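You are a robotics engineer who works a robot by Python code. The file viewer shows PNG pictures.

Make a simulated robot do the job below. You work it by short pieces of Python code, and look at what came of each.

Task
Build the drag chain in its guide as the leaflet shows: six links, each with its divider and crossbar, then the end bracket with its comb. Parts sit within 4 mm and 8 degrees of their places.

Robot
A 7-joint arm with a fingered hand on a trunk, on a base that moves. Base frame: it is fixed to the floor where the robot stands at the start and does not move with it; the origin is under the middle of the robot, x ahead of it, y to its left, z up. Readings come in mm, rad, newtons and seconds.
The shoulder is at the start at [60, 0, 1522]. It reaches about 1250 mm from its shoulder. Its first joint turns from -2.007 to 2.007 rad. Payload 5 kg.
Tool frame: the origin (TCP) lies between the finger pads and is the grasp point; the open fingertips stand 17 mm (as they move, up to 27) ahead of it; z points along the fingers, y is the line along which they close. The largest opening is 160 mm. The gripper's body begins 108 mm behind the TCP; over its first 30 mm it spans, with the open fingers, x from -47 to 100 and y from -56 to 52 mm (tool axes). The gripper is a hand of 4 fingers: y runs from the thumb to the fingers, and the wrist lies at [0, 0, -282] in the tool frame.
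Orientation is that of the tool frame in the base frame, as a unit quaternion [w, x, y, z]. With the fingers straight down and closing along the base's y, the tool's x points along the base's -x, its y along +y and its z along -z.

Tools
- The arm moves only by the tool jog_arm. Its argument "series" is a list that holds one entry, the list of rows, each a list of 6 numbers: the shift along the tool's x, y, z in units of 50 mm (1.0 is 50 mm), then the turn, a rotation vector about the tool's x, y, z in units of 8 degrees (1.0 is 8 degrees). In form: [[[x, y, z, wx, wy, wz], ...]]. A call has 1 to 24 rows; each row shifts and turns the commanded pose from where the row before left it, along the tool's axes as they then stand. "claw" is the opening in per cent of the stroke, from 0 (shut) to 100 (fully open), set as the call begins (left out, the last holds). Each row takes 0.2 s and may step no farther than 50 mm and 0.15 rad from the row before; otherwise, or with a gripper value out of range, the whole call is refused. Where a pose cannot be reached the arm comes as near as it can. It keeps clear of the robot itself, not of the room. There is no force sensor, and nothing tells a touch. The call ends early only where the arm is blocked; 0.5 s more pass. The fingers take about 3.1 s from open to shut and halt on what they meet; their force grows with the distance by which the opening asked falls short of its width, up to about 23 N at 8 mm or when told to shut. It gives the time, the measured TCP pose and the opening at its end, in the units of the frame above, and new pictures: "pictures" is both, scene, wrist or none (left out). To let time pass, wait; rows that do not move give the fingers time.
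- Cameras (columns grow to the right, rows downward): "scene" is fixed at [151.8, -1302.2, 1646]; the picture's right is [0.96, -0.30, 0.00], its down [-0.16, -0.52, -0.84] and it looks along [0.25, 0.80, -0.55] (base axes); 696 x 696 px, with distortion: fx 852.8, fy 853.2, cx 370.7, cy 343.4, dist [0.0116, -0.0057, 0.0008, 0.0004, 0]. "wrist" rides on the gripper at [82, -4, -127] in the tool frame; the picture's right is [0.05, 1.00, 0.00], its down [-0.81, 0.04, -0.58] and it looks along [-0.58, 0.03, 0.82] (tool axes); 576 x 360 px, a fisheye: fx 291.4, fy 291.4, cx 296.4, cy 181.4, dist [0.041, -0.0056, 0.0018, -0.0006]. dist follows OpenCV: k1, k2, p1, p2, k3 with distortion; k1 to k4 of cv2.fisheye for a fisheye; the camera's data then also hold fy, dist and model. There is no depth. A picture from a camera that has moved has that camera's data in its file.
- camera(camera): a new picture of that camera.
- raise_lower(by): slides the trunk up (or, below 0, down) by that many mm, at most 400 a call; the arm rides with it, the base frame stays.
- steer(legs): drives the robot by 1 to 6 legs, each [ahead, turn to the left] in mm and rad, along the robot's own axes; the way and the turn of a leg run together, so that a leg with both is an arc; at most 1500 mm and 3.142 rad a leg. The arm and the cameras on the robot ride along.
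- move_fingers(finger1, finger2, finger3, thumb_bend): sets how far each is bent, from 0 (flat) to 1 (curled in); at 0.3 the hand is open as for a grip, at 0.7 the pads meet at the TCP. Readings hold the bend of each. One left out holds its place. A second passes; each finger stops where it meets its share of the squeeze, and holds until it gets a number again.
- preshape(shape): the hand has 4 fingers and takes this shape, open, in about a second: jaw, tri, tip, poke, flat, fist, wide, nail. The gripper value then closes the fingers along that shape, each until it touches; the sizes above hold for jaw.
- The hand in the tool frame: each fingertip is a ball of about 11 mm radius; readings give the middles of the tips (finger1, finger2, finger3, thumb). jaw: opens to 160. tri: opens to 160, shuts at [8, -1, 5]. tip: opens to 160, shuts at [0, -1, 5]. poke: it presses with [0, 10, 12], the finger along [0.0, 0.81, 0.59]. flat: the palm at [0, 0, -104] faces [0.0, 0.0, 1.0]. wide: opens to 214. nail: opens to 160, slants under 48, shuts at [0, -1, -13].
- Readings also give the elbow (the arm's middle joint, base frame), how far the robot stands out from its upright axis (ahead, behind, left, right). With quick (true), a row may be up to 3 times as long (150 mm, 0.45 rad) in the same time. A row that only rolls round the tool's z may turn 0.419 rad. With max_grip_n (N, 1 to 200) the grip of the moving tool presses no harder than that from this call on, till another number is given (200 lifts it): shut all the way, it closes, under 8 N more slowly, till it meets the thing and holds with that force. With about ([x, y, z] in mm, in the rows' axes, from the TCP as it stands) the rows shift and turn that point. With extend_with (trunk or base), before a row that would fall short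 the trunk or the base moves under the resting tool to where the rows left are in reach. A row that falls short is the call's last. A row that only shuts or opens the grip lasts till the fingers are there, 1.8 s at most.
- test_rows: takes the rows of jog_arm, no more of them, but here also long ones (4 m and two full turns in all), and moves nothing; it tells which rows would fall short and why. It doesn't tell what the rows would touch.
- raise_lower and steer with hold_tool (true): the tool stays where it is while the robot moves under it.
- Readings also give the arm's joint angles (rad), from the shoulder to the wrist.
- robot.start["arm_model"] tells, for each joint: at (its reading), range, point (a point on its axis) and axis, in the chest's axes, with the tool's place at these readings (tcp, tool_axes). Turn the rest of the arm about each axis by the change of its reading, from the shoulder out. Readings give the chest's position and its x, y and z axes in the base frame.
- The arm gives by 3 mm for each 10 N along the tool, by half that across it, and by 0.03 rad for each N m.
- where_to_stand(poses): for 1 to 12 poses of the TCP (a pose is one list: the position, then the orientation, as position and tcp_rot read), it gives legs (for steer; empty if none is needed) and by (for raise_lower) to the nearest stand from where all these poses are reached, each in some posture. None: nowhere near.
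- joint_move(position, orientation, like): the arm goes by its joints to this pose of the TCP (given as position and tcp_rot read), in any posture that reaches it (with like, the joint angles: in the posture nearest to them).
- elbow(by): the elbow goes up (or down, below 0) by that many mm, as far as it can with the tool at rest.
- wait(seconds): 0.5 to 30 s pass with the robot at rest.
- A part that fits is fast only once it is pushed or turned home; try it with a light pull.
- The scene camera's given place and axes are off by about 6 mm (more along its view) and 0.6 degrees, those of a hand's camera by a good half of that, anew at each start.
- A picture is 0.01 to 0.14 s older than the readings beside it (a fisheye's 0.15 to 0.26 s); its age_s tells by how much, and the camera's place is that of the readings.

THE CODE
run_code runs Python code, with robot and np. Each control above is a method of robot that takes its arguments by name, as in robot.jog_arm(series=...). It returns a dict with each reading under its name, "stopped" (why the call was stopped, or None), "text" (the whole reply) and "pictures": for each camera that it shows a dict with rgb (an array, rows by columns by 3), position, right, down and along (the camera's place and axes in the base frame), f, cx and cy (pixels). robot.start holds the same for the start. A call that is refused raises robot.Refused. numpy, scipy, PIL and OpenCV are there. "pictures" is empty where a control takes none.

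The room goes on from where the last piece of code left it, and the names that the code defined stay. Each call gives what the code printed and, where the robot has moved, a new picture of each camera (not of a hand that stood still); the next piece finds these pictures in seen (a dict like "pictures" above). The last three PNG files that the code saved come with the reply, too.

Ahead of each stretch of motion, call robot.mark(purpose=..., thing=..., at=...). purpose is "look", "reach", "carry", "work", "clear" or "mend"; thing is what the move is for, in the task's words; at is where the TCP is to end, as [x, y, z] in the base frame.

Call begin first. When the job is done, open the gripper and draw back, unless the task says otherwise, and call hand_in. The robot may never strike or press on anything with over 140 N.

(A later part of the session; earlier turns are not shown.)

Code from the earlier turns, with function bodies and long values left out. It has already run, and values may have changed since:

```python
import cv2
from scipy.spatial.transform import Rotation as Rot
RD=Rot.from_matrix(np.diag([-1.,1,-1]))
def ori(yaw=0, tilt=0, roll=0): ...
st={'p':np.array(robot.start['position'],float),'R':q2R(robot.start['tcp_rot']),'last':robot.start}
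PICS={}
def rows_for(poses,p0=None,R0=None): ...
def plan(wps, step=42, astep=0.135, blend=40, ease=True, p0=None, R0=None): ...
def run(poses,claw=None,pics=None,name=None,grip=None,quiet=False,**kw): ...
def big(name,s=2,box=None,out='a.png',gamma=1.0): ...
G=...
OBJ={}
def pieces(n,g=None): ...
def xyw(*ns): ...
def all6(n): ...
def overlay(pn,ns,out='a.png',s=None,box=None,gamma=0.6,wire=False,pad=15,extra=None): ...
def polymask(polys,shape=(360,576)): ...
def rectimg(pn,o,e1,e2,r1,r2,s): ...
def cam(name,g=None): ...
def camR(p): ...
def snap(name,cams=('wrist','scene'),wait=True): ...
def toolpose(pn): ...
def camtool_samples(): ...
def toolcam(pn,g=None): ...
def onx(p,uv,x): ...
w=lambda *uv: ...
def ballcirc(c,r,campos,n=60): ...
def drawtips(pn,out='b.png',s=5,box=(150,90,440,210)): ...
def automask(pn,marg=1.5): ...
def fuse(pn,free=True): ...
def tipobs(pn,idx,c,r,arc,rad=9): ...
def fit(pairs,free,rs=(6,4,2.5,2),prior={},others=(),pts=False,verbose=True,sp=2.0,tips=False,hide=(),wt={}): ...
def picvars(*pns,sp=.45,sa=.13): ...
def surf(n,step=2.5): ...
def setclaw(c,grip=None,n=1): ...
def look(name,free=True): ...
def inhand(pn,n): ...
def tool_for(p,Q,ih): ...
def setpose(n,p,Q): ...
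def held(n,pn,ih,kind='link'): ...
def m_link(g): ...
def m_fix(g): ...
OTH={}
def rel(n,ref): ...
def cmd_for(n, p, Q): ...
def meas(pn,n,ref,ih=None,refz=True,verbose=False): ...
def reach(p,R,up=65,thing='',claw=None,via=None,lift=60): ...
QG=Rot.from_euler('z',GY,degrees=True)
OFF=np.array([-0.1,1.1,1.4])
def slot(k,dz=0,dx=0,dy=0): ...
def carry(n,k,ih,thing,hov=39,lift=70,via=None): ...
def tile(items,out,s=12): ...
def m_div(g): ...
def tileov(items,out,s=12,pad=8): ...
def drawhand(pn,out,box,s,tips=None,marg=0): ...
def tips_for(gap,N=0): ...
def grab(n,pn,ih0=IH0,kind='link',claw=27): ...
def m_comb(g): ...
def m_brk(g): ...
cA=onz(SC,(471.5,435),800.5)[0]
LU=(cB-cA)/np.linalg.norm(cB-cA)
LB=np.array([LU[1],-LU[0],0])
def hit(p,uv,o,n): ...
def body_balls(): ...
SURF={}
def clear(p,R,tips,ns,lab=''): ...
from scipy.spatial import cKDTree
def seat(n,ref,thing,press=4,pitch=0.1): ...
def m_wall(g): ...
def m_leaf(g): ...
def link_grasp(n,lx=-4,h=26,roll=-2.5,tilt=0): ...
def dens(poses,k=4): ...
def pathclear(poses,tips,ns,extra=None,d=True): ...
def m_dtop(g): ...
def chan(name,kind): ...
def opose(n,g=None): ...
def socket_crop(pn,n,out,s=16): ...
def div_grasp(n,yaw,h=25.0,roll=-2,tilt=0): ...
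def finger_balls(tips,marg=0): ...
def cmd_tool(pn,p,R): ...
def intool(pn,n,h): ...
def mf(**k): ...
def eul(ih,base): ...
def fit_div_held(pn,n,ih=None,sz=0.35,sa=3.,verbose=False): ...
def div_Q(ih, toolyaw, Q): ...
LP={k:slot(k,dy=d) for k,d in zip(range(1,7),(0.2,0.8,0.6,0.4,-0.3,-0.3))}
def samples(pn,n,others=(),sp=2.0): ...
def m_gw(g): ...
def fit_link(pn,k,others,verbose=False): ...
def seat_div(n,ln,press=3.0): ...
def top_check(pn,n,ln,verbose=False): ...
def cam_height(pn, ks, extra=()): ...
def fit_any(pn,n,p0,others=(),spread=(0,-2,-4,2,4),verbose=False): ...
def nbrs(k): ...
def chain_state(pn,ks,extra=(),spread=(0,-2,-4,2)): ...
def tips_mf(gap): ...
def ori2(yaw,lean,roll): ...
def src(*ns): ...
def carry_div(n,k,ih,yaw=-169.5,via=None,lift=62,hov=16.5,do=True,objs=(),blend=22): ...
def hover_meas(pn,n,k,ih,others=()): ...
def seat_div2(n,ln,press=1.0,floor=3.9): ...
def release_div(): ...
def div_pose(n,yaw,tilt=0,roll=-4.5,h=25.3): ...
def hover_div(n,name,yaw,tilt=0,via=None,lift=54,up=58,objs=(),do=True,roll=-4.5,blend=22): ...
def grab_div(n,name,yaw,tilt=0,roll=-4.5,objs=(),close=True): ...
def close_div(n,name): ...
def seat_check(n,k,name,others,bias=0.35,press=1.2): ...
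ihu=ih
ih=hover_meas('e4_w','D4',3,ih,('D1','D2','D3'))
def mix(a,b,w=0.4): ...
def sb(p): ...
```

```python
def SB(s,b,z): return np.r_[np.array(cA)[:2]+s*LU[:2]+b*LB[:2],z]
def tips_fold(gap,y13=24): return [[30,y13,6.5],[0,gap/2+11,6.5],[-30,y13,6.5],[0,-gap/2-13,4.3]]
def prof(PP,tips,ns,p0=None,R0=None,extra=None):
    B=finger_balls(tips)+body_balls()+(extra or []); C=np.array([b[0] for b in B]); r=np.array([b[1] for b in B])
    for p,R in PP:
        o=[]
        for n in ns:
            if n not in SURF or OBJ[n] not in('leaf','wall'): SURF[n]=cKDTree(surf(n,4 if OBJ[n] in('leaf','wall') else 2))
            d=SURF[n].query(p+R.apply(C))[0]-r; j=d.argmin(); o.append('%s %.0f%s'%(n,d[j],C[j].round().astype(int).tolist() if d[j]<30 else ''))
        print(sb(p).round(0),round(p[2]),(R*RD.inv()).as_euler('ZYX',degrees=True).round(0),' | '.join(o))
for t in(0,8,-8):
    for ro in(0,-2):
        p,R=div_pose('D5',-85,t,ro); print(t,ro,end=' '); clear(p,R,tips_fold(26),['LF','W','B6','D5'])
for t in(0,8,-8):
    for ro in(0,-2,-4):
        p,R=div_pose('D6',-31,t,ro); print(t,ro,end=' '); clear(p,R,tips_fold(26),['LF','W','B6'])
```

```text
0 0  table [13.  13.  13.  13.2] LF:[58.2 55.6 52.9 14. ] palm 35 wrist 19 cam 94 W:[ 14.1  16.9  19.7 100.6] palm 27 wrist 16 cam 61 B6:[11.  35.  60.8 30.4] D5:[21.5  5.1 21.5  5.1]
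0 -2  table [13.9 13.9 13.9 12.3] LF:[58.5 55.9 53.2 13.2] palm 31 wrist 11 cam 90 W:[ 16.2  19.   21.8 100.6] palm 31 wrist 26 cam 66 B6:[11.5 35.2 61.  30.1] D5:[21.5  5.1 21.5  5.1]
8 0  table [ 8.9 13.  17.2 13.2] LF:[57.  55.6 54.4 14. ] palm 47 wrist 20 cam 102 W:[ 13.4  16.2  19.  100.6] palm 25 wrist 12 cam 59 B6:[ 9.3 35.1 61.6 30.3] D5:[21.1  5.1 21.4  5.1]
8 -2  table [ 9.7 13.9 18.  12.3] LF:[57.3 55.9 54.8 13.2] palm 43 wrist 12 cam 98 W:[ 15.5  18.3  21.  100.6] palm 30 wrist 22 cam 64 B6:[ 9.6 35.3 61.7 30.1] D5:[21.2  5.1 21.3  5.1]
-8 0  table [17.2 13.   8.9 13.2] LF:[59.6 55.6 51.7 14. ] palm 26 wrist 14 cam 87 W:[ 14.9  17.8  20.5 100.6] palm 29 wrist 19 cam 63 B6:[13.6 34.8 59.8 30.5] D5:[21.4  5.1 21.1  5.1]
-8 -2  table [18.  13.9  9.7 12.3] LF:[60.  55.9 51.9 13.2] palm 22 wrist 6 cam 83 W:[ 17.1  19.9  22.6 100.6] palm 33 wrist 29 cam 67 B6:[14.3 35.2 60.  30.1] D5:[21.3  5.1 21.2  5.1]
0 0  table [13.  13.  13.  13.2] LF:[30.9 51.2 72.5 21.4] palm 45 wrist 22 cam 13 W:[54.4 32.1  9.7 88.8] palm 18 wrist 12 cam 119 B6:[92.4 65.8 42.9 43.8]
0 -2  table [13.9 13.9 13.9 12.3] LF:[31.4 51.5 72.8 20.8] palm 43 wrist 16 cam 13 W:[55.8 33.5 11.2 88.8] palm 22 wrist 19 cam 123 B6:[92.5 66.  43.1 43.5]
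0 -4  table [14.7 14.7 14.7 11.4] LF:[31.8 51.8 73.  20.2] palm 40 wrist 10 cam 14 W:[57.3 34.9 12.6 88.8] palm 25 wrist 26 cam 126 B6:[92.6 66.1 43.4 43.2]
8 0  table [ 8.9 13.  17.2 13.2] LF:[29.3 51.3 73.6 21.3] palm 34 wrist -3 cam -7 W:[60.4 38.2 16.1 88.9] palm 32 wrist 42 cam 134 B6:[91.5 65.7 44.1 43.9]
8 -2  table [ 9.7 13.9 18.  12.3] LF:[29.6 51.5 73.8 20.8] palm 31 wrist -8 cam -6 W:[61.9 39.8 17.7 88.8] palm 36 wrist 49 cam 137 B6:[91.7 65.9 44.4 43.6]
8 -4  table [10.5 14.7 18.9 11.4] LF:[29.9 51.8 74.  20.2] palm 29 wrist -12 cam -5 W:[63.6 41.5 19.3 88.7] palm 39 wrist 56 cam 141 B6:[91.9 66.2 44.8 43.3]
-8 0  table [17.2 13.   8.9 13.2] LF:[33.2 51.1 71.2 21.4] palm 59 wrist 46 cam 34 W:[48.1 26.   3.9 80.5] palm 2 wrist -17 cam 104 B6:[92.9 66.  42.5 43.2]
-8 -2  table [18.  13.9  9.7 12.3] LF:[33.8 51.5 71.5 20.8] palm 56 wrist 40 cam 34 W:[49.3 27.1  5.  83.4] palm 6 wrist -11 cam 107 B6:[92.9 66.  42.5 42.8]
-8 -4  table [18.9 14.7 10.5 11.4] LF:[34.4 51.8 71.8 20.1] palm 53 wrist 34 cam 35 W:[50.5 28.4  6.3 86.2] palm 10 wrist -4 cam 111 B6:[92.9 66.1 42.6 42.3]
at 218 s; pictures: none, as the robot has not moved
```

```python
p5,R5=div_pose('D5',-85,0,-1); p5=p5-OFF
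top=st['p']+[0,0,66]
RIN=[(SB(-95,-45,900),ori(-140,0,-2)),(SB(-150,150,900),ori(-92,0,-1)),(SB(-60,229,900),ori(-82,0,-1)),(p5+[0,0,66],R5),(p5+[0,0,27],R5)]
PP=plan(RIN,blend=70,p0=top,R0=st['R'])
print(len(PP)); prof(PP,tips_fold(26),['LF','W','C'],extra=None)
r=robot.test_rows(series=[rows_for([(top,st['R'])]+RIN)]); print(r['text'])
```

```text
29
[ 430. -203.] 901 [-170.   -1.    4.] LF 185 | W 411 | C 552
[ 391. -191.] 901 [-167.   -1.    4.] LF 174 | W 400 | C 513
[ 352. -179.] 901 [-165.   -1.    4.] LF 163 | W 389 | C 476
[ 313. -167.] 900 [-163.   -1.    4.] LF 153 | W 378 | C 438
[ 274. -156.] 900 [-161.   -1.    4.] LF 142 | W 367 | C 402
[ 235. -144.] 900 [-159.   -0.    3.] LF 131 | W 356 | C 366
[ 195. -132.] 900 [-156.   -0.    3.] LF 121 | W 345 | C 331
[ 156. -120.] 900 [-154.   -0.    3.] LF 110 | W 335 | C 297
[ 117. -109.] 900 [-152.   -0.    3.] LF 99 | W 324 | C 264
[ 78. -97.] 900 [-150.   -0.    3.] LF 88 | W 314 | C 235
[ 39. -85.] 900 [-148.   -0.    3.] LF 78 | W 304 | C 208
[ -1. -73.] 900 [-145.   -0.    2.] LF 68 | W 294 | C 186
[-40. -61.] 900 [-142.   -0.    2.] LF 71 | W 284 | C 169
[-75. -41.] 900 [-137.   -0.    2.] LF 72 | W 268 | C 150
[-101.   -9.] 900 [-129.   -0.    2.] LF 59 | W 244 | C 124
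[-115.   27.] 900 [-122.   -0.    2.] LF 44 | W 214 | C 96
[-124.   58.] 900 [-115.   -0.    1.] LF 35 | W 182 | C 74
[-133.   89.] 900 [-107.   -0.    1.] LF 33 | W 151 | C 57
[-138.  112.] 900 [-100.   -0.    1.] LF 33 | W 128 | C 50
[-137.  133.] 900 [-92.  -0.   1.] LF 31 | W 109 | C 48
[-123.  170.] 900 [-89.   0.   1.] LF 29[84, -4, -131] | W 72 | C 49
[-94. 199.] 900 [-86.   0.   1.] LF 33 | W 45 | C 49
[-58. 218.] 900 [-83.   0.   1.] LF 19[22, -28, -150] | W 26[30, 56, -54] | C 59
[-18. 228.] 899 [-83.   0.   1.] LF 14[22, -28, -150] | W 17[30, 56, -54] | C 79
[ 23. 229.] 898 [-83.   0.   1.] LF 13[-22, -28, -150] | W 16[30, 56, -54] | C 108
[ 63. 229.] 897 [-84.   0.   1.] LF 13[-22, -28, -150] | W 16[30, 56, -54] | C 139
[104. 229.] 896 [-84.   0.   1.] LF 13[-22, -28, -150] | W 15[30, 56, -54] | C 168
[132. 229.] 875 [-85.   0.   1.] LF 23[-22, -28, -150] | W 15[30, 56, -54] | C 186
[132. 229.] 856 [-85.   0.   1.] LF 29[0, 0, -195] | W 15[30, 56, -54] | C 184
every row is in reach
fingertips at the last pose, as now bent (base frame): [[946.0, -127.0, 875.0], [840.0, -167.0, 850.0], [951.0, -187.0, 875.0], [806.0, -170.0, 853.0]]
at 218 s; pictures: scene, wrist
```

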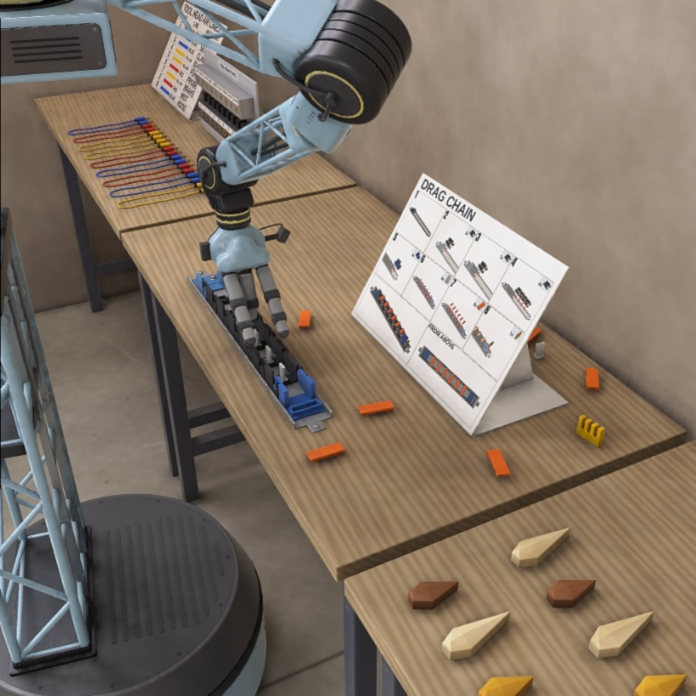

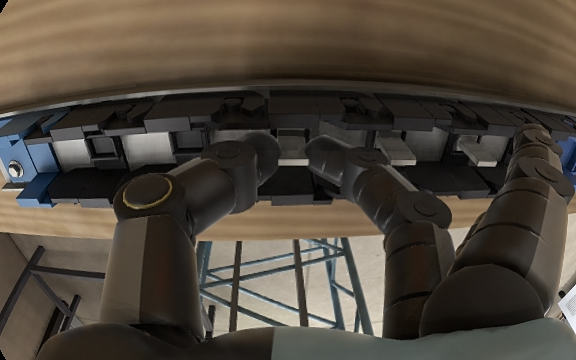

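```python
RIN=[(SB(-95,-45,890),ori(-140,0,-2)),(SB(-155,160,872),ori(-90,0,-1)),(SB(-85,227,866),ori(-82,0,-1))]
PP=plan(RIN,blend=70,p0=top,R0=st['R'],step=44)
print(len(PP)); prof(PP[-10:],tips_fold(26),['LF','W','C'])
release_div()
run(plan([(top,st['R'])]))
robot.mark(purpose='reach',thing='divider',at=p5.tolist())
mf(finger1=0.63,finger3=0.63)
run(PP); look('m5'); print(st['last']['elbow'],st['last']['joint angles'])
```

```text
23
[-88. -28.] 888 [-134.   -0.    2.] LF 62 | W 258 | C 134
[-109.    7.] 885 [-126.   -0.    2.] LF 47 | W 230 | C 103
[-120.   41.] 882 [-119.   -0.    2.] LF 35 | W 199 | C 74
[-129.   72.] 880 [-112.   -0.    1.] LF 32 | W 168 | C 51
[-138.  102.] 877 [-104.   -0.    1.] LF 36 | W 137 | C 31
[-144.  125.] 875 [-97.  -0.   1.] LF 41 | W 115 | C 24[30, 24, 6]
[-145.  146.] 873 [-90.   0.   1.] LF 44 | W 96 | C 24[30, 24, 6]
[-129.  184.] 870 [-87.   0.   1.] LF 51 | W 59 | C 20[0, -26, 4]
[-99. 214.] 867 [-84.   0.   1.] LF 58 | W 31 | C 26[0, -26, 4]
[-85. 227.] 866 [-82.   0.   1.] LF 55 | W 18[30, 56, -54] | C 37
bend [0.0, 0.64, 0.0, 0.62] tips [[29.1, 126.0, -16.3], [0.0, 23.4, 6.8], [-29.7, 126.1, -15.8], [0.9, -26.7, 4.3]] t 219.2
t 220.4 pos [334.6  65.7 901.9] err [0.66 0.63 1.28] rot err(deg, base) [ 0.01 -0.09 -0.08] gap 142.2 stopped None
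bend [0.33, 0.64, 0.33, 0.63] tips [[30.1, 85.5, 8.3], [0.0, 23.4, 6.8], [-30.2, 83.0, 10.7], [0.9, -26.7, 4.3]] t 221.7
t 227.3 pos [ 859.8 -382.7  867.1] err [-1.84 -0.23  1.1 ] rot err(deg, base) [ 0.08  0.19 -0.3 ] gap 44.8 stopped None
[499.0, -180.8, 1360.7] [0.346, 1.822, -0.56, 0.37, 0.665, 1.004, -0.716]
at 228 s; pictures: scene, wrist
```

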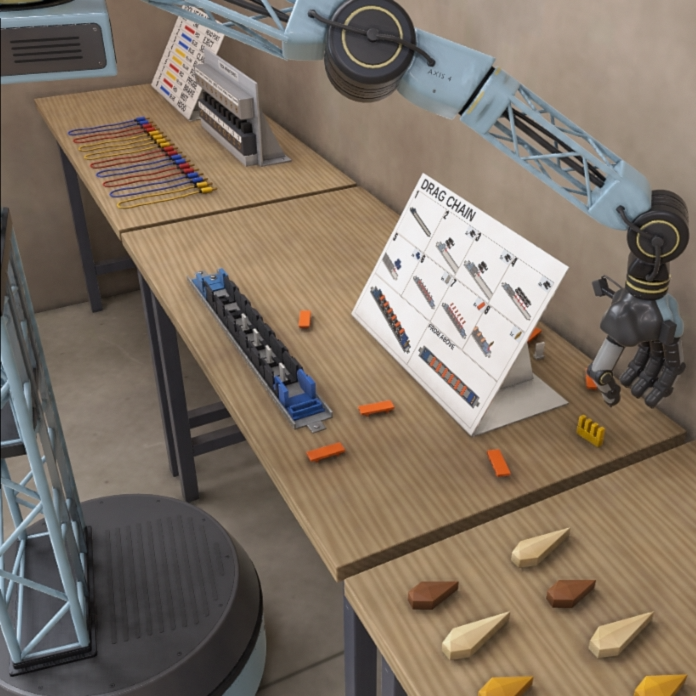

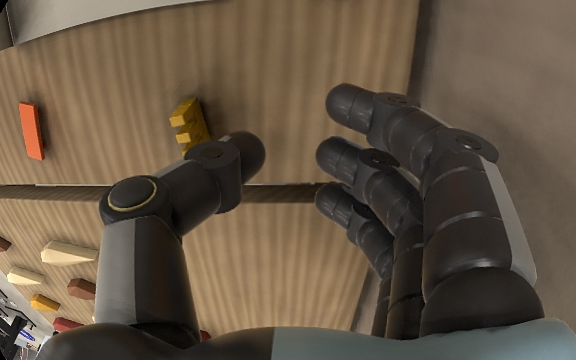

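```python
print(st['last']['fingertips'],st['last']['bend'])
tips=st['last']['fingertips']
PP=plan([(SB(20,229,866),ori(-83,0,-1)),(p5+[0,0,34],R5),(p5+[0,0,27],R5)],step=30,blend=20)
prof(PP,tips,['LF','W','D5'])
robot.mark(purpose='reach',thing='divider',at=p5.tolist())
run(PP); look('d5'); print(st['last']['elbow'],st['last']['joint angles'])
OTH[('d5_w','D5')]=(); fit([('d5_w','D5'),('d5_w','D5t')],xyw('D5'),rs=(5,4,3,2,1.5),sp=0.7)
tileov([('d5_w','D5'),('d5_w','D5t')],'a.png',s=10,pad=14)
```

```text
[[29.8, 25.0, 6.2], [0.6, 21.9, 7.2], [-30.2, 25.3, 7.3], [0.9, -26.7, 4.3]] [0.63, 0.64, 0.63, 0.63]
[-70. 227.] 866 [-82.   0.   1.] LF 44 | W 18[30, 56, -54] | D5 164
[-42. 228.] 866 [-82.   0.   1.] LF 32 | W 17[30, 56, -54] | D5 137
[-14. 228.] 866 [-83.   0.   1.] LF 30[0, 0, -195] | W 16[30, 56, -54] | D5 111
[ 14. 229.] 866 [-83.   0.   1.] LF 28[-22, -28, -150] | W 16[30, 56, -54] | D5 85
[ 42. 229.] 866 [-83.   0.   1.] LF 23[0, -57, -57] | W 15[30, 56, -54] | D5 60
[ 69. 229.] 865 [-84.   0.   1.] LF 4[0, -57, -57] | W 15[30, 56, -54] | D5 38
[ 97. 229.] 864 [-84.   0.   1.] LF 10[0, -57, -57] | W 15[30, 56, -54] | D5 24[30, 25, 6]
[125. 229.] 864 [-85.   0.   1.] LF 28[-22, -28, -150] | W 15[30, 56, -54] | D5 20[1, 22, 7]
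[132. 229.] 856 [-85.   0.   1.] LF 29[0, 0, -195] | W 15[30, 56, -54] | D5 13[1, 22, 7]
t 230.0 pos [ 824.6 -168.6  856.2] err [ 1.29  0.38 -0.22] rot err(deg, base) [-0.21  0.02  0.19] gap 44.8 stopped None
[559.9, -11.1, 1489.9] [-0.012, 1.564, -0.426, 1.082, 0.775, 0.628, -0.747]
n 259 med 0.22 D5.x=823.57(0.04) D5.y=-169.79(0.04) D5.yaw=5.10(0.49)
at 230 s; pictures: scene, wrist, a.png
```

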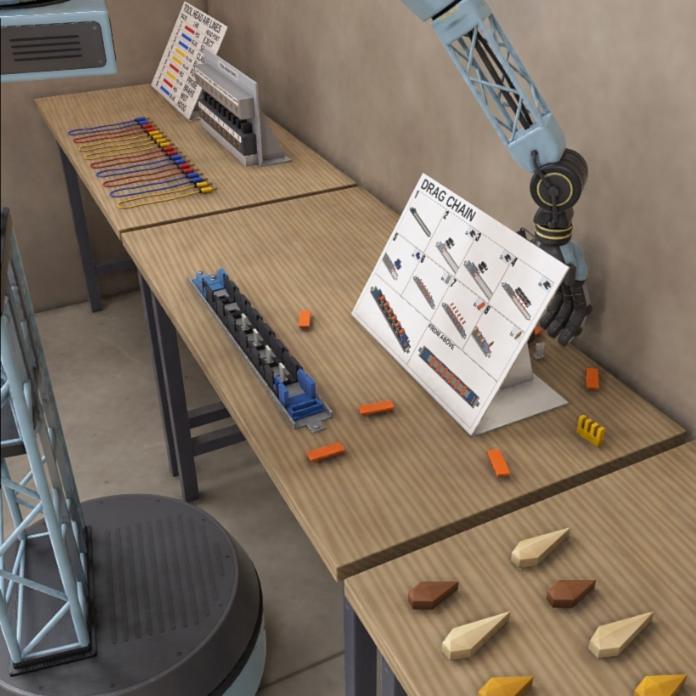

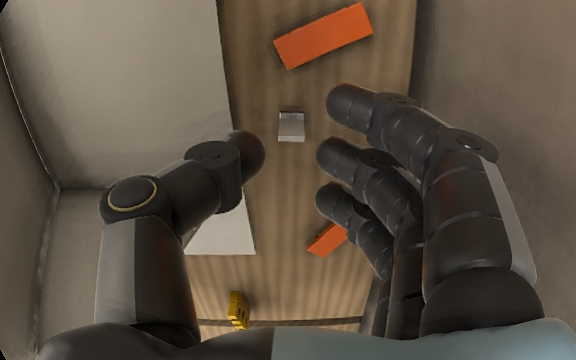

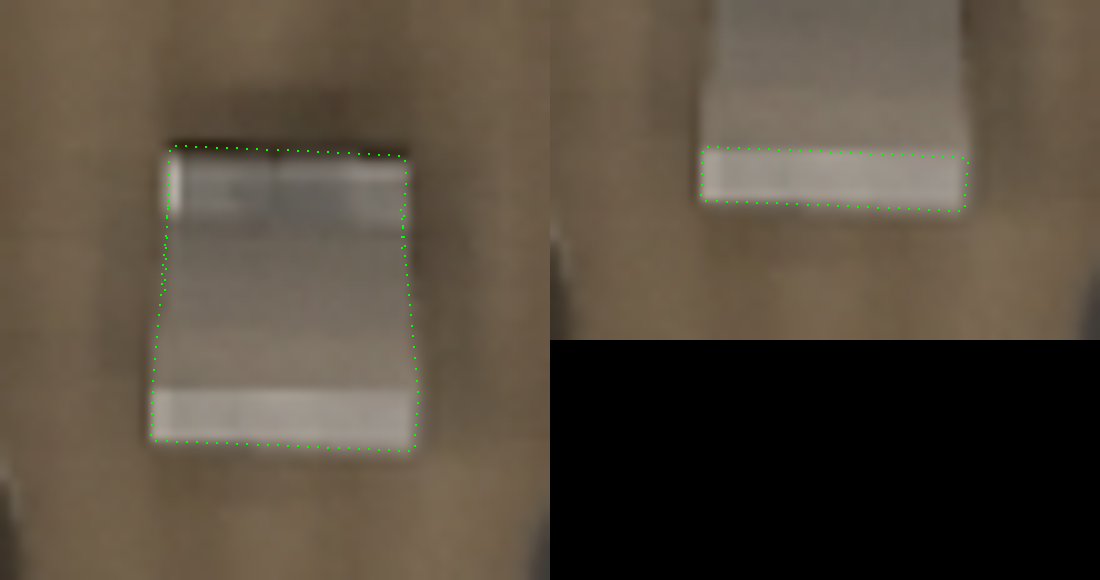

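```python
def shift(pa,pb,box):
    a=cv2.cvtColor(PICS[pa]['rgb'],cv2.COLOR_RGB2GRAY)[box[1]:box[3],box[0]:box[2]].astype(np.float32); b=cv2.cvtColor(PICS[pb]['rgb'],cv2.COLOR_RGB2GRAY)[box[1]:box[3],box[0]:box[2]].astype(np.float32)
    M=np.eye(2,3,dtype=np.float32); cc,M=cv2.findTransformECC(a,b,M,cv2.MOTION_TRANSLATION); return M[:,2].round(2),round(cc,3)
print(shift('e4b_s','d5_s',(380,200,520,400)),shift('s0_s','d5_s',(440,380,560,440)))
overlay('d5_w',['LF','B6','B5','C'],'a.png',s=2.4,box=(0,0,576,360),wire=True)
OTH[('d5_w','B6')]=(); fit([('d5_w','B6')],xyw('B6'),rs=(5,4,3,2),sp=1.0)
overlay('d5_w',['B6'],'b.png',s=9,pad=10)
for z in(866,875,885,892):
    for b in(229,233):
        print(z,b,end=' '); prof([(SB(82,b,z),ori(-82,0,-1))],tips,['LF','W'])
```

```text
(array([-0.02,  0.02], dtype=float32), 0.988) (array([-0.02, -0.04], dtype=float32), 0.945)
n 246 med 0.36 B6.x=833.92(0.05) B6.y=-109.62(0.04) B6.yaw=123.94(0.13)
866 229 [ 82. 229.] 866 [-82.   0.   1.] LF 4[0, -57, -57] | W 16[30, 56, -54]
866 233 [ 82. 233.] 866 [-82.   0.   1.] LF 8[0, -57, -57] | W 12[30, 56, -54]
875 229 [ 82. 229.] 875 [-82.   0.   1.] LF 6[0, -57, -57] | W 16[30, 56, -54]
875 233 [ 82. 233.] 875 [-82.   0.   1.] LF 10[0, -57, -57] | W 12[30, 56, -54]
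885 229 [ 82. 229.] 885 [-82.   0.   1.] LF 8[0, -57, -57] | W 16[30, 56, -54]
885 233 [ 82. 233.] 885 [-82.   0.   1.] LF 12[0, -57, -57] | W 12[30, 56, -54]
892 229 [ 82. 229.] 892 [-82.   0.   1.] LF 10[0, -57, -57] | W 16[30, 56, -54]
892 233 [ 82. 233.] 892 [-82.   0.   1.] LF 14[0, -57, -57] | W 12[30, 56, -54]
at 230 s; pictures: a.png, b.png
```

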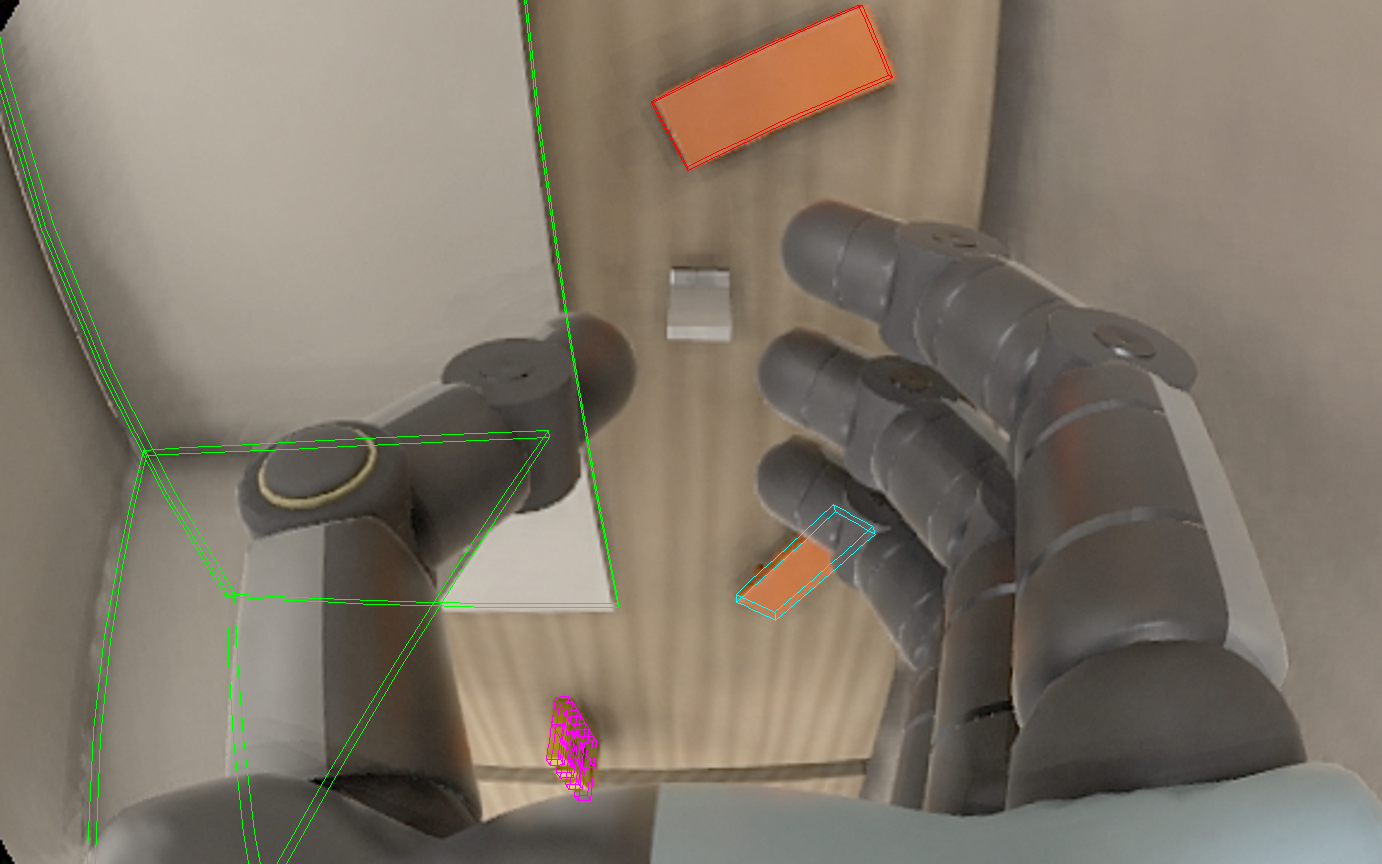

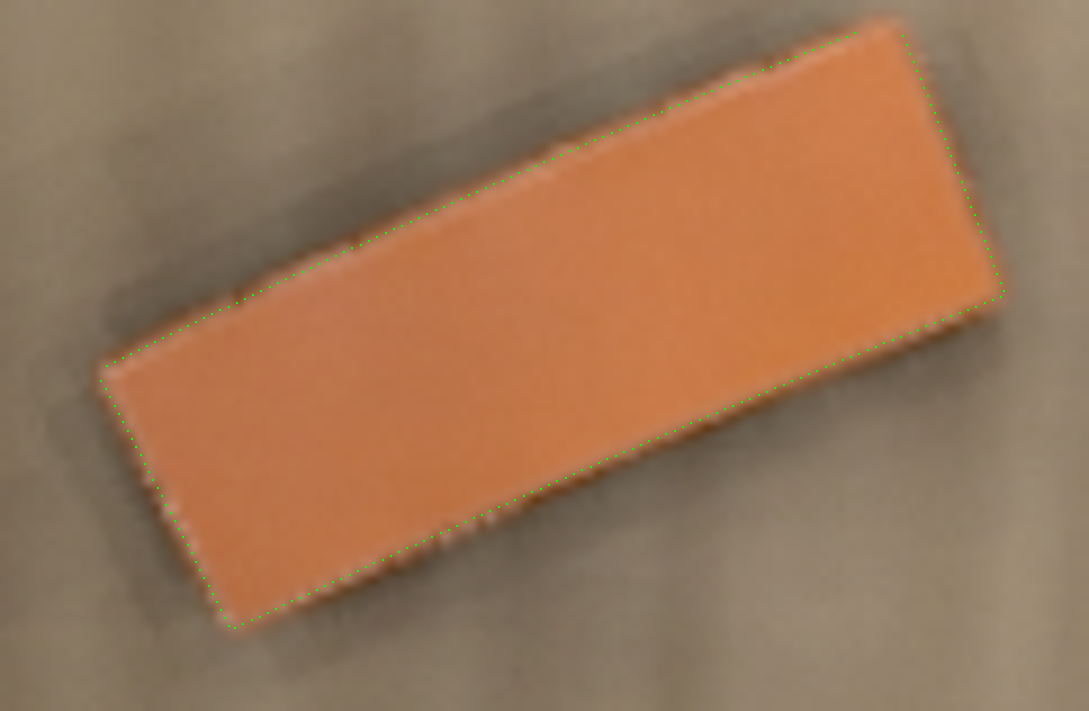

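```python
def close_div(n,name):
    mf(finger2=0.68,thumb_bend=0.672); look(name+'c',free=False); pn=name+'c_w'
    fit([(pn,n),(pn,n+'t')],xyw(n),rs=(3,2,1.5),sp=0.7); ih=inhand(pn,n); print('in hand top',intool(pn,n,G['pH']))
    overlay(pn,[n,n+'t'],'a.png',s=10,pad=25); return ih
p,R=div_pose('D5',-85,0,-1); clear(p,R,tips,['LF','W','B6','D5'])
ih=grab_div('D5','d5',-85,0,-1)
```

```text
table [13.8 12.7 12.7 12.8] LF:[59.4 53.5 53.9 13.3] palm 32 wrist 15 cam 92 W:[ 14.9  18.9  20.6 101.3] palm 29 wrist 21 cam 63 B6:[13.3 35.2 63.6 32.1] D5:[21.8  3.  22.3  5.8]
t 231.5 pos [ 823.1 -168.2  831.5] err [0.33 1.3  0.62] rot err(deg, base) [-0.36 -0.01 -0.22] gap 44.8 stopped None
n 303 med 0.22 D5.x=823.31(0.03) D5.y=-170.19(0.03) D5.yaw=4.89(0.41)
in tool [-0.91  0.15  5.44]
bend [0.63, 0.67, 0.63, 0.68] tips [[29.8, 25.0, 6.2], [0.0, 16.3, 6.7], [-30.2, 25.3, 7.3], [-0.1, -18.0, 4.2]] t 233.2
n 191 med 0.28 D5.x=822.75(0.07) D5.y=-170.19(0.04) D5.yaw=6.51(0.54)
in hand top [-1.06 -0.45  1.41]
at 234 s; pictures: scene, wrist, a.png
```

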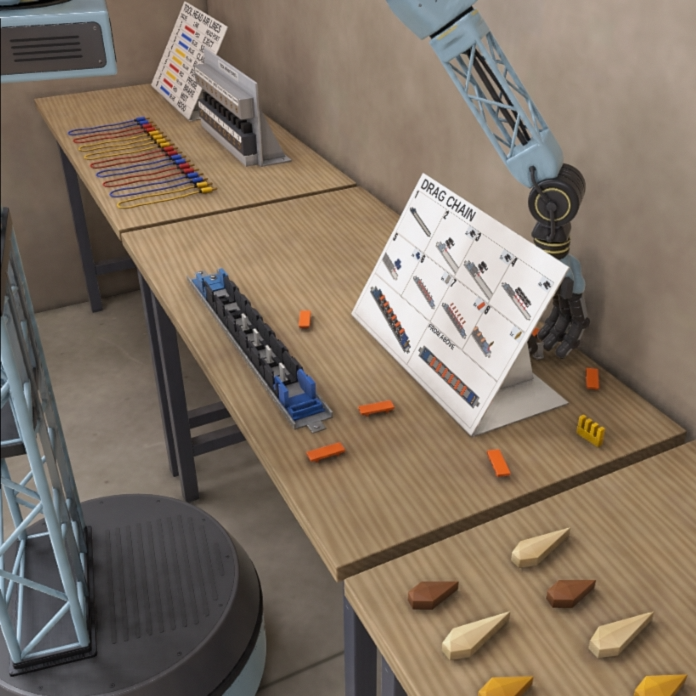

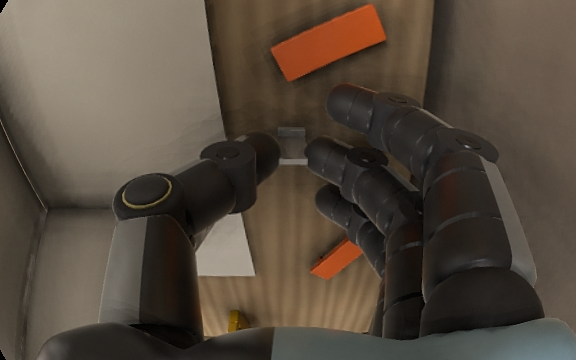

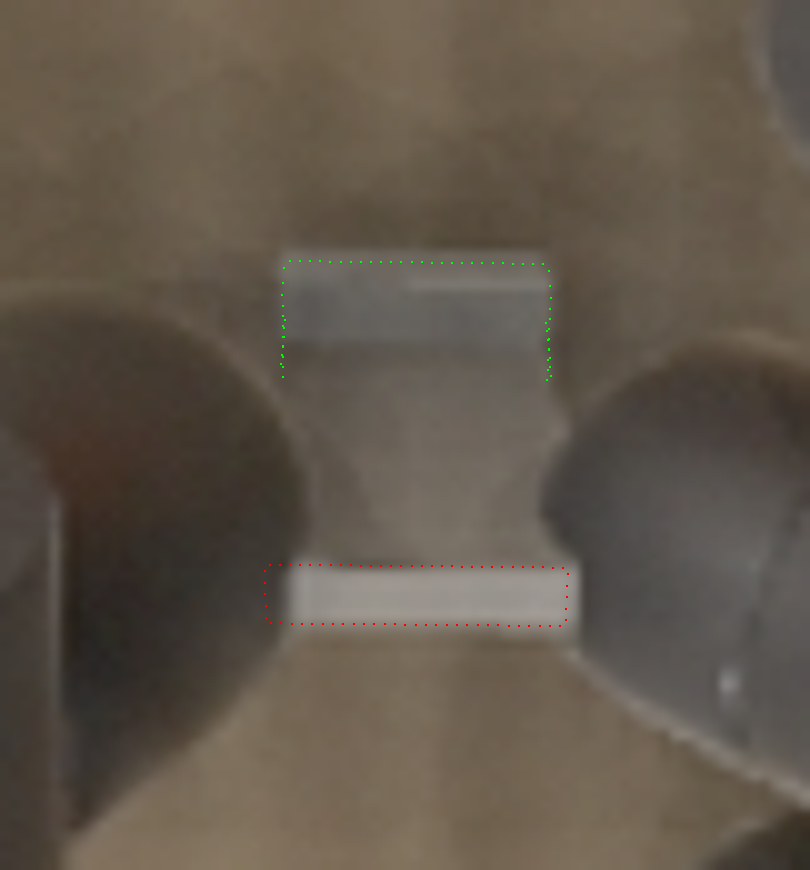

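```python
ihu=mix(ih,fit_div_held('d5c_w','D5',ih),0.5)
tips=st['last']['fingertips']; s0,b0=sb(st['p'])
ROUT=[(SB(s0,b0+2,888),st['R']),(SB(-70,231,880),ori(-82,0,-1)),(SB(-155,160,880),ori(-90,0,-1)),(SB(-95,-45,892),ori(-140,0,-2))]
PA=plan(ROUT[:2]+[ROUT[2]],blend=28,step=34)
PA=plan(ROUT,blend=45,step=36)
ex=[(ihu[0]+ihu[1].apply([dx,0,3]),6.) for dx in(-4,4)]
print(len(PA)); prof(dens(PA,2),tips,['LF','W','C','B5'],extra=ex)
```

```text
D5 inhand foot [-0.18 -1.33 30.9 ] top [-1.26  0.62  1.69] ang [0.38 3.81] [-2.11  3.83]
18
[131. 228.] 840 [-85.   0.   1.] LF 21[0, 0, -282] | W 15[30, 56, -54] | C 183 | B5 43
[131. 229.] 850 [-85.   0.   1.] LF 28[0, 0, -282] | W 15[30, 56, -54] | C 183 | B5 47
[127. 229.] 866 [-85.   0.   1.] LF 28[-22, -28, -150] | W 14[30, 56, -54] | C 181 | B5 54
[122. 230.] 882 [-85.   0.   1.] LF 20[-22, -28, -150] | W 14[30, 56, -54] | C 180 | B5 64
[105. 230.] 884 [-85.   0.   1.] LF 19[-22, -28, -150] | W 14[30, 56, -54] | C 167 | B5 59
[ 88. 230.] 886 [-84.   0.   1.] LF 14[0, -54, -57] | W 14[30, 56, -54] | C 154 | B5 58
[ 71. 230.] 886 [-84.   0.   1.] LF 13[0, -54, -57] | W 14[30, 56, -54] | C 141 | B5 54
[ 53. 230.] 885 [-84.   0.   1.] LF 20[-22, -28, -150] | W 14[30, 56, -54] | C 129 | B5 47
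[ 36. 230.] 884 [-84.   0.   1.] LF 20[-22, -28, -150] | W 14[30, 56, -54] | C 116 | B5 41
[ 18. 231.] 884 [-83.   0.   1.] LF 21[-22, -28, -150] | W 14[30, 56, -54] | C 102 | B5 38
[  1. 231.] 883 [-83.   0.   1.] LF 23[22, -28, -150] | W 14[30, 56, -54] | C 88 | B5 38
[-17. 231.] 882 [-83.   0.   1.] LF 24[22, -28, -150] | W 14[30, 56, -54] | C 76 | B5 42
[-34. 229.] 881 [-82.   0.   1.] LF 24[22, -28, -150] | W 15[30, 56, -54] | C 66 | B5 50
[-51. 228.] 881 [-82.   0.   1.] LF 29[22, -28, -150] | W 17[30, 56, -54] | C 58 | B5 55
[-68. 222.] 881 [-83.   0.   1.] LF 34 | W 22[30, 56, -54] | C 50 | B5 62
[-84. 216.] 880 [-84.   0.   1.] LF 43 | W 28[30, 56, -54] | C 44 | B5 72
[-98. 206.] 880 [-85.   0.   1.] LF 49 | W 38 | C 37 | B5 84
[-112.  196.] 880 [-86.   0.   1.] LF 46 | W 47 | C 28[-1, -5, 28] | B5 97
[-124.  183.] 880 [-87.   0.   1.] LF 44 | W 59 | C 21[-1, -5, 28] | B5 110
[-137.  171.] 880 [-88.   0.   1.] LF 46 | W 72 | C 24[-1, -5, 28] | B5 125
[-141.  156.] 881 [-90.  -0.   1.] LF 43 | W 86 | C 27[-1, -5, 28] | B5 135
[-146.  141.] 881 [-92.  -0.   1.] LF 43 | W 100 | C 32 | B5 146
[-145.  131.] 882 [-95.  -0.   1.] LF 41 | W 109 | C 32 | B5 152
[-143.  121.] 882 [-99.  -0.   1.] LF 40 | W 119 | C 32 | B5 158
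[-139.  107.] 883 [-103.   -0.    1.] LF 37 | W 133 | C 35 | B5 164
[-135.   92.] 884 [-107.   -0.    1.] LF 34 | W 147 | C 41 | B5 171
[-131.   77.] 885 [-110.   -0.    1.] LF 32 | W 162 | C 51 | B5 179
[-126.   61.] 886 [-114.   -0.    1.] LF 33 | W 178 | C 62 | B5 187
[-122.   46.] 887 [-118.   -0.    2.] LF 35 | W 194 | C 73 | B5 197
[-117.   30.] 888 [-122.   -0.    2.] LF 39 | W 210 | C 85 | B5 207
[-113.   15.] 888 [-125.   -0.    2.] LF 45 | W 223 | C 98 | B5 219
[-108.   -0.] 889 [-129.   -0.    2.] LF 52 | W 235 | C 112 | B5 230
[-104.  -16.] 890 [-133.   -0.    2.] LF 60 | W 247 | C 126 | B5 242
[-99. -31.] 891 [-137.   -0.    2.] LF 69 | W 259 | C 141 | B5 255
[-97. -38.] 892 [-138.   -0.    2.] LF 74 | W 264 | C 148 | B5 261
[-95. -45.] 892 [-140.    0.    2.] LF 78 | W 270 | C 155 | B5 267
at 234 s; pictures: none, as the robot has not moved
```

```python
robot.mark(purpose='carry',thing='divider',at=(LP[2]+[0,0,33]).tolist())
run(PA)
mf(finger1=0,finger3=0)
st['last']=dict(st['last']); st['last']['fingertips']=tips_mf(12)
PP=carry_div('D5',2,ihu,objs=('D4','D1','D2','D3','LF','E1'),lift=0,blend=30)
look('e5'); ih=hover_meas('e5_w','D5',2,ihu,('D4','D1','D2'))
held('D5','e5_w',ihu,'dv'); print('if unmoved',*rel('D5','L2')); held('D5','e5_w',ih,'dv')
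overlay('e5_w',['D5','D5t','L2'],'a.png',s=7,box=(210,70,380,230)); print(st['last']['fingertips'])
```

```text
t 237.9 pos [ 595.1 -441.2  893.1] err [-1.04  1.18  1.1 ] rot err(deg, base) [ 0.07  0.27 -0.02] gap 37.7 stopped None
bend [0.41, 0.67, 0.41, 0.67] tips [[29.4, 67.9, 8.3], [-0.2, 16.5, 7.1], [-29.9, 67.8, 8.6], [0.6, -16.7, 5.0]] t 239.1
L2 5 (at [325. 126. 849.], ball [-1. -5. 28.]); GW 26 (at [325. 126. 849.], ball [-1. -5. 28.]); L1 11 (at [325. 126. 849.], ball [  0. -19.   4.]); L3 9 (at [325. 126. 849.], ball [ 0. 21.  4.]); D4 15 (at [325. 126. 849.], ball [ 0. 35. -8.]); D1 33 (at [325. 126. 849.], ball [ 30. 126. -16.]); D2 48 (at [395. -22. 893.], ball [-1.  3. 28.]); D3 61 (at [422. -78. 893.], ball [-1.  3. 28.]); LF 67 (at [ 515. -273.  893.], ball [ 30. 126. -16.]); E1 49 (at [ 440. -115.  893.], ball [-1.  3. 28.])
seated,open table [46.7 20.5 47.9 18.6] L2:[60.4 11.6 60.5  4.6] L1:[103.1  34.2 103.1   9.5] L3:[20.5  7.  20.9 31.9] D4:[47.7  5.1 47.5 66. ] D1:[ 25.   59.6  25.5 127.3] D2:[ 51.6 118.9  52.2 188.8] D3:[106.9 178.2 108.1 250.3]
19 rows; P [324.59 125.78 848.51] yaw [-170.49   -1.16    2.42]
t 243.6 pos [326.3 127.2 849.1] err [1.71 1.42 0.59] rot err(deg, base) [-0.01 -0.04 -0.  ] gap 99.3 stopped None
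D5 inhand foot [ 0.63 -1.74 30.77] top [-0.58 -0.06  1.55] ang [-2.19  3.37] [-2.37  3.28]
link [322.88 125.65 802.6 ] vs LP [ 0.78 -0.62  0.  ] rel [-0.51  2.62 15.58] [-3.3   1.01  1.22]
if unmoved [ 0.06  1.41 15.6 ] [-0.06  0.11  0.05]
[[30.0, 104.3, -3.0], [-0.6, 12.8, 7.2], [-29.9, 104.2, -2.9], [-0.2, -22.2, 6.4]]
at 244 s; pictures: scene, wrist, a.png
```

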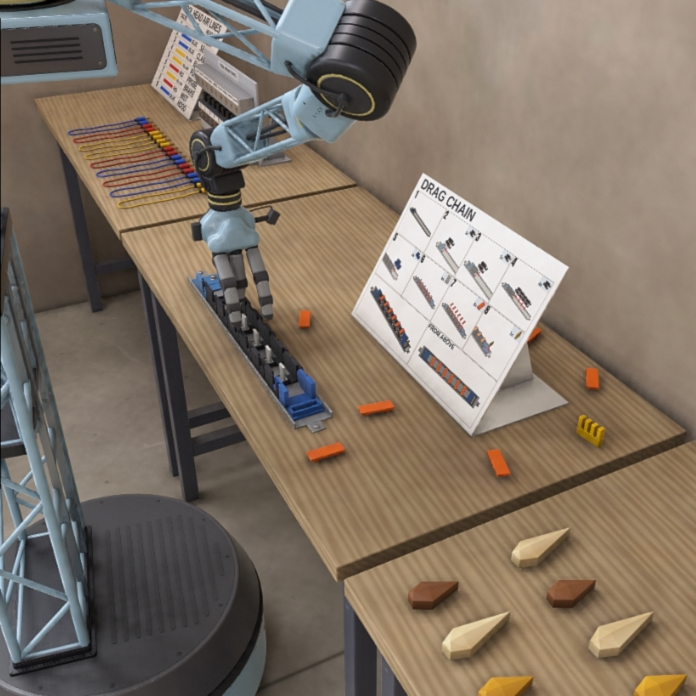

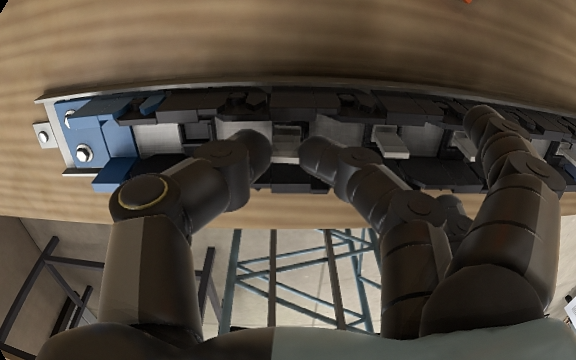

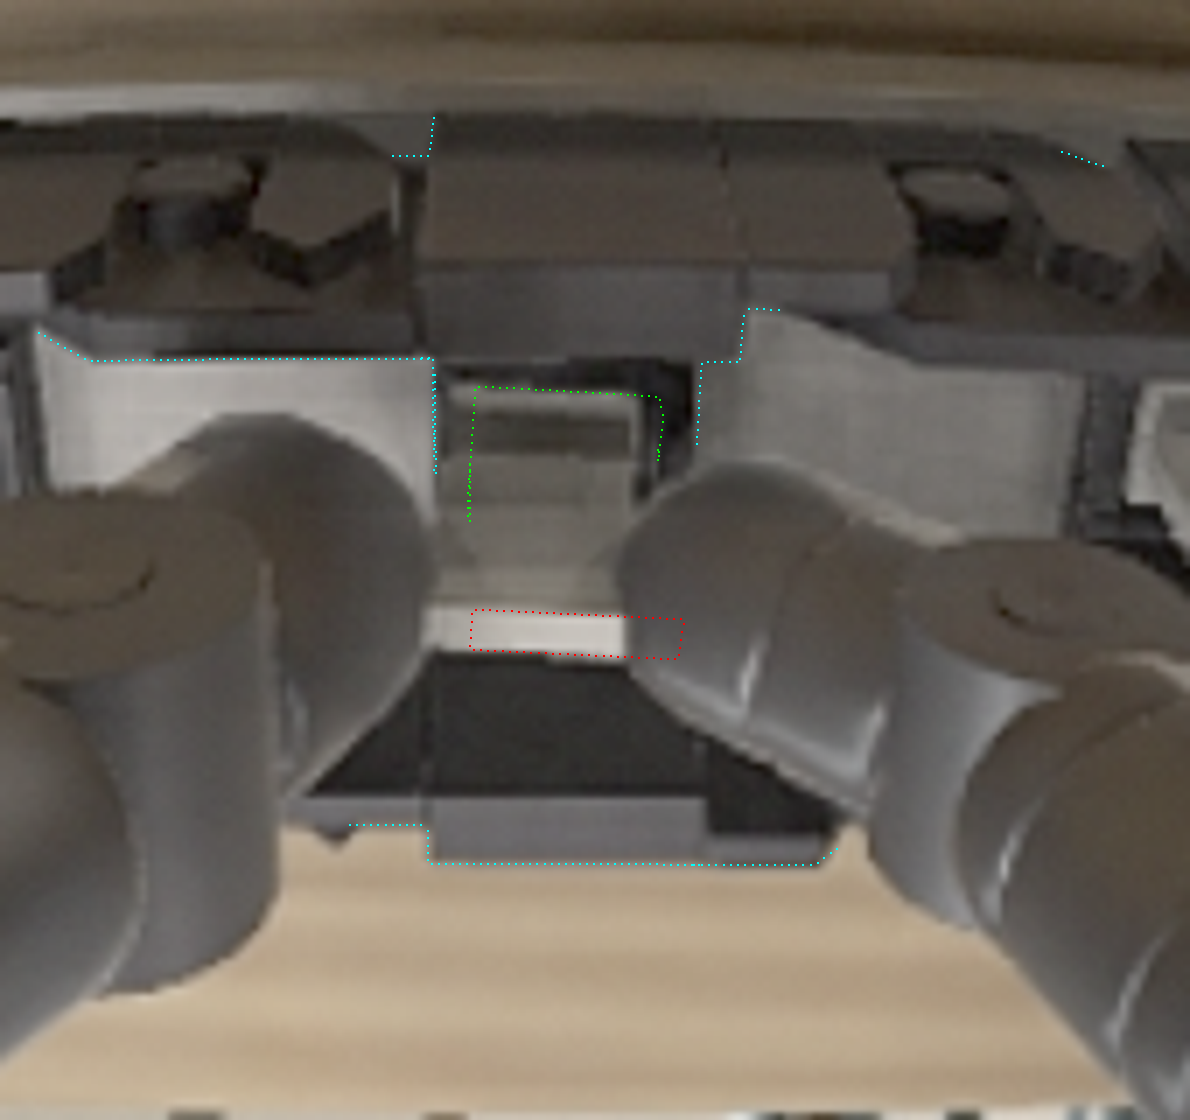

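```python
print(st['last']['bend'])
r=robot.wait(seconds=1.0); st['last']=r; print(r['bend'],r['fingertips'])
```

```text
[0.19, 0.68, 0.2, 0.67]
[0.09, 0.66, 0.1, 0.67] [[30.1, 116.5, -10.1], [0.0, 17.6, 7.3], [-29.8, 116.2, -9.3], [-0.7, -17.1, 2.8]]
at 245 s; pictures: scene, wrist
```

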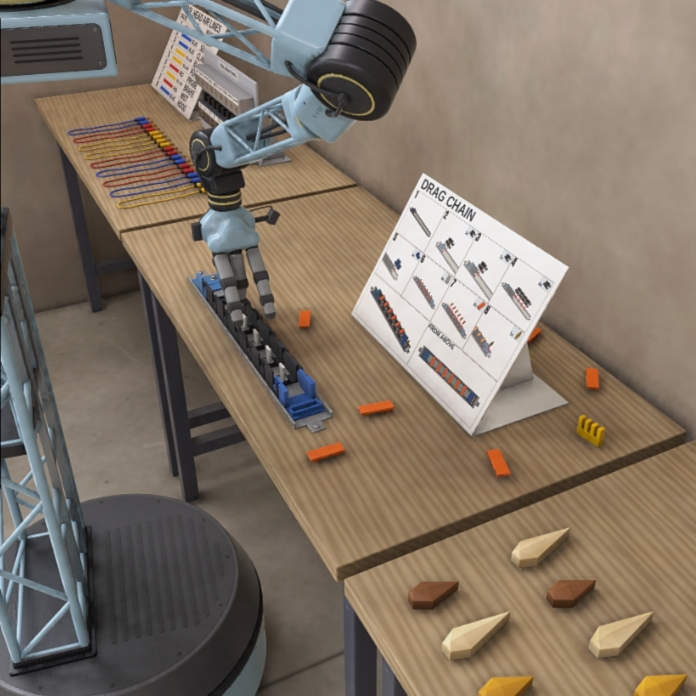

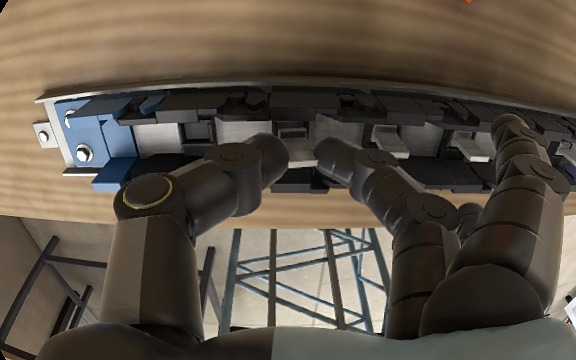

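```python
for i in range(4):
    r=robot.wait(seconds=0.7); st['last']=r; print(r['bend'],r['fingertips'])
look('e5a'); big('e5a_w',7,(210,70,380,230),'a.png',0.6)
```

```text
[0.09, 0.66, 0.1, 0.67] [[30.1, 116.5, -10.1], [0.0, 17.6, 7.3], [-29.8, 116.2, -9.3], [-0.7, -17.1, 2.8]]
[0.09, 0.66, 0.1, 0.67] [[30.1, 116.5, -10.1], [0.0, 17.6, 7.3], [-29.8, 116.2, -9.3], [-0.7, -17.1, 2.8]]
[0.09, 0.66, 0.1, 0.67] [[30.1, 116.5, -10.1], [0.0, 17.6, 7.3], [-29.8, 116.2, -9.3], [-0.7, -17.1, 2.8]]
[0.09, 0.66, 0.1, 0.67] [[30.1, 116.5, -10.1], [0.0, 17.6, 7.3], [-29.8, 116.2, -9.3], [-0.7, -17.1, 2.8]]
at 248 s; pictures: scene, wrist, a.png
```

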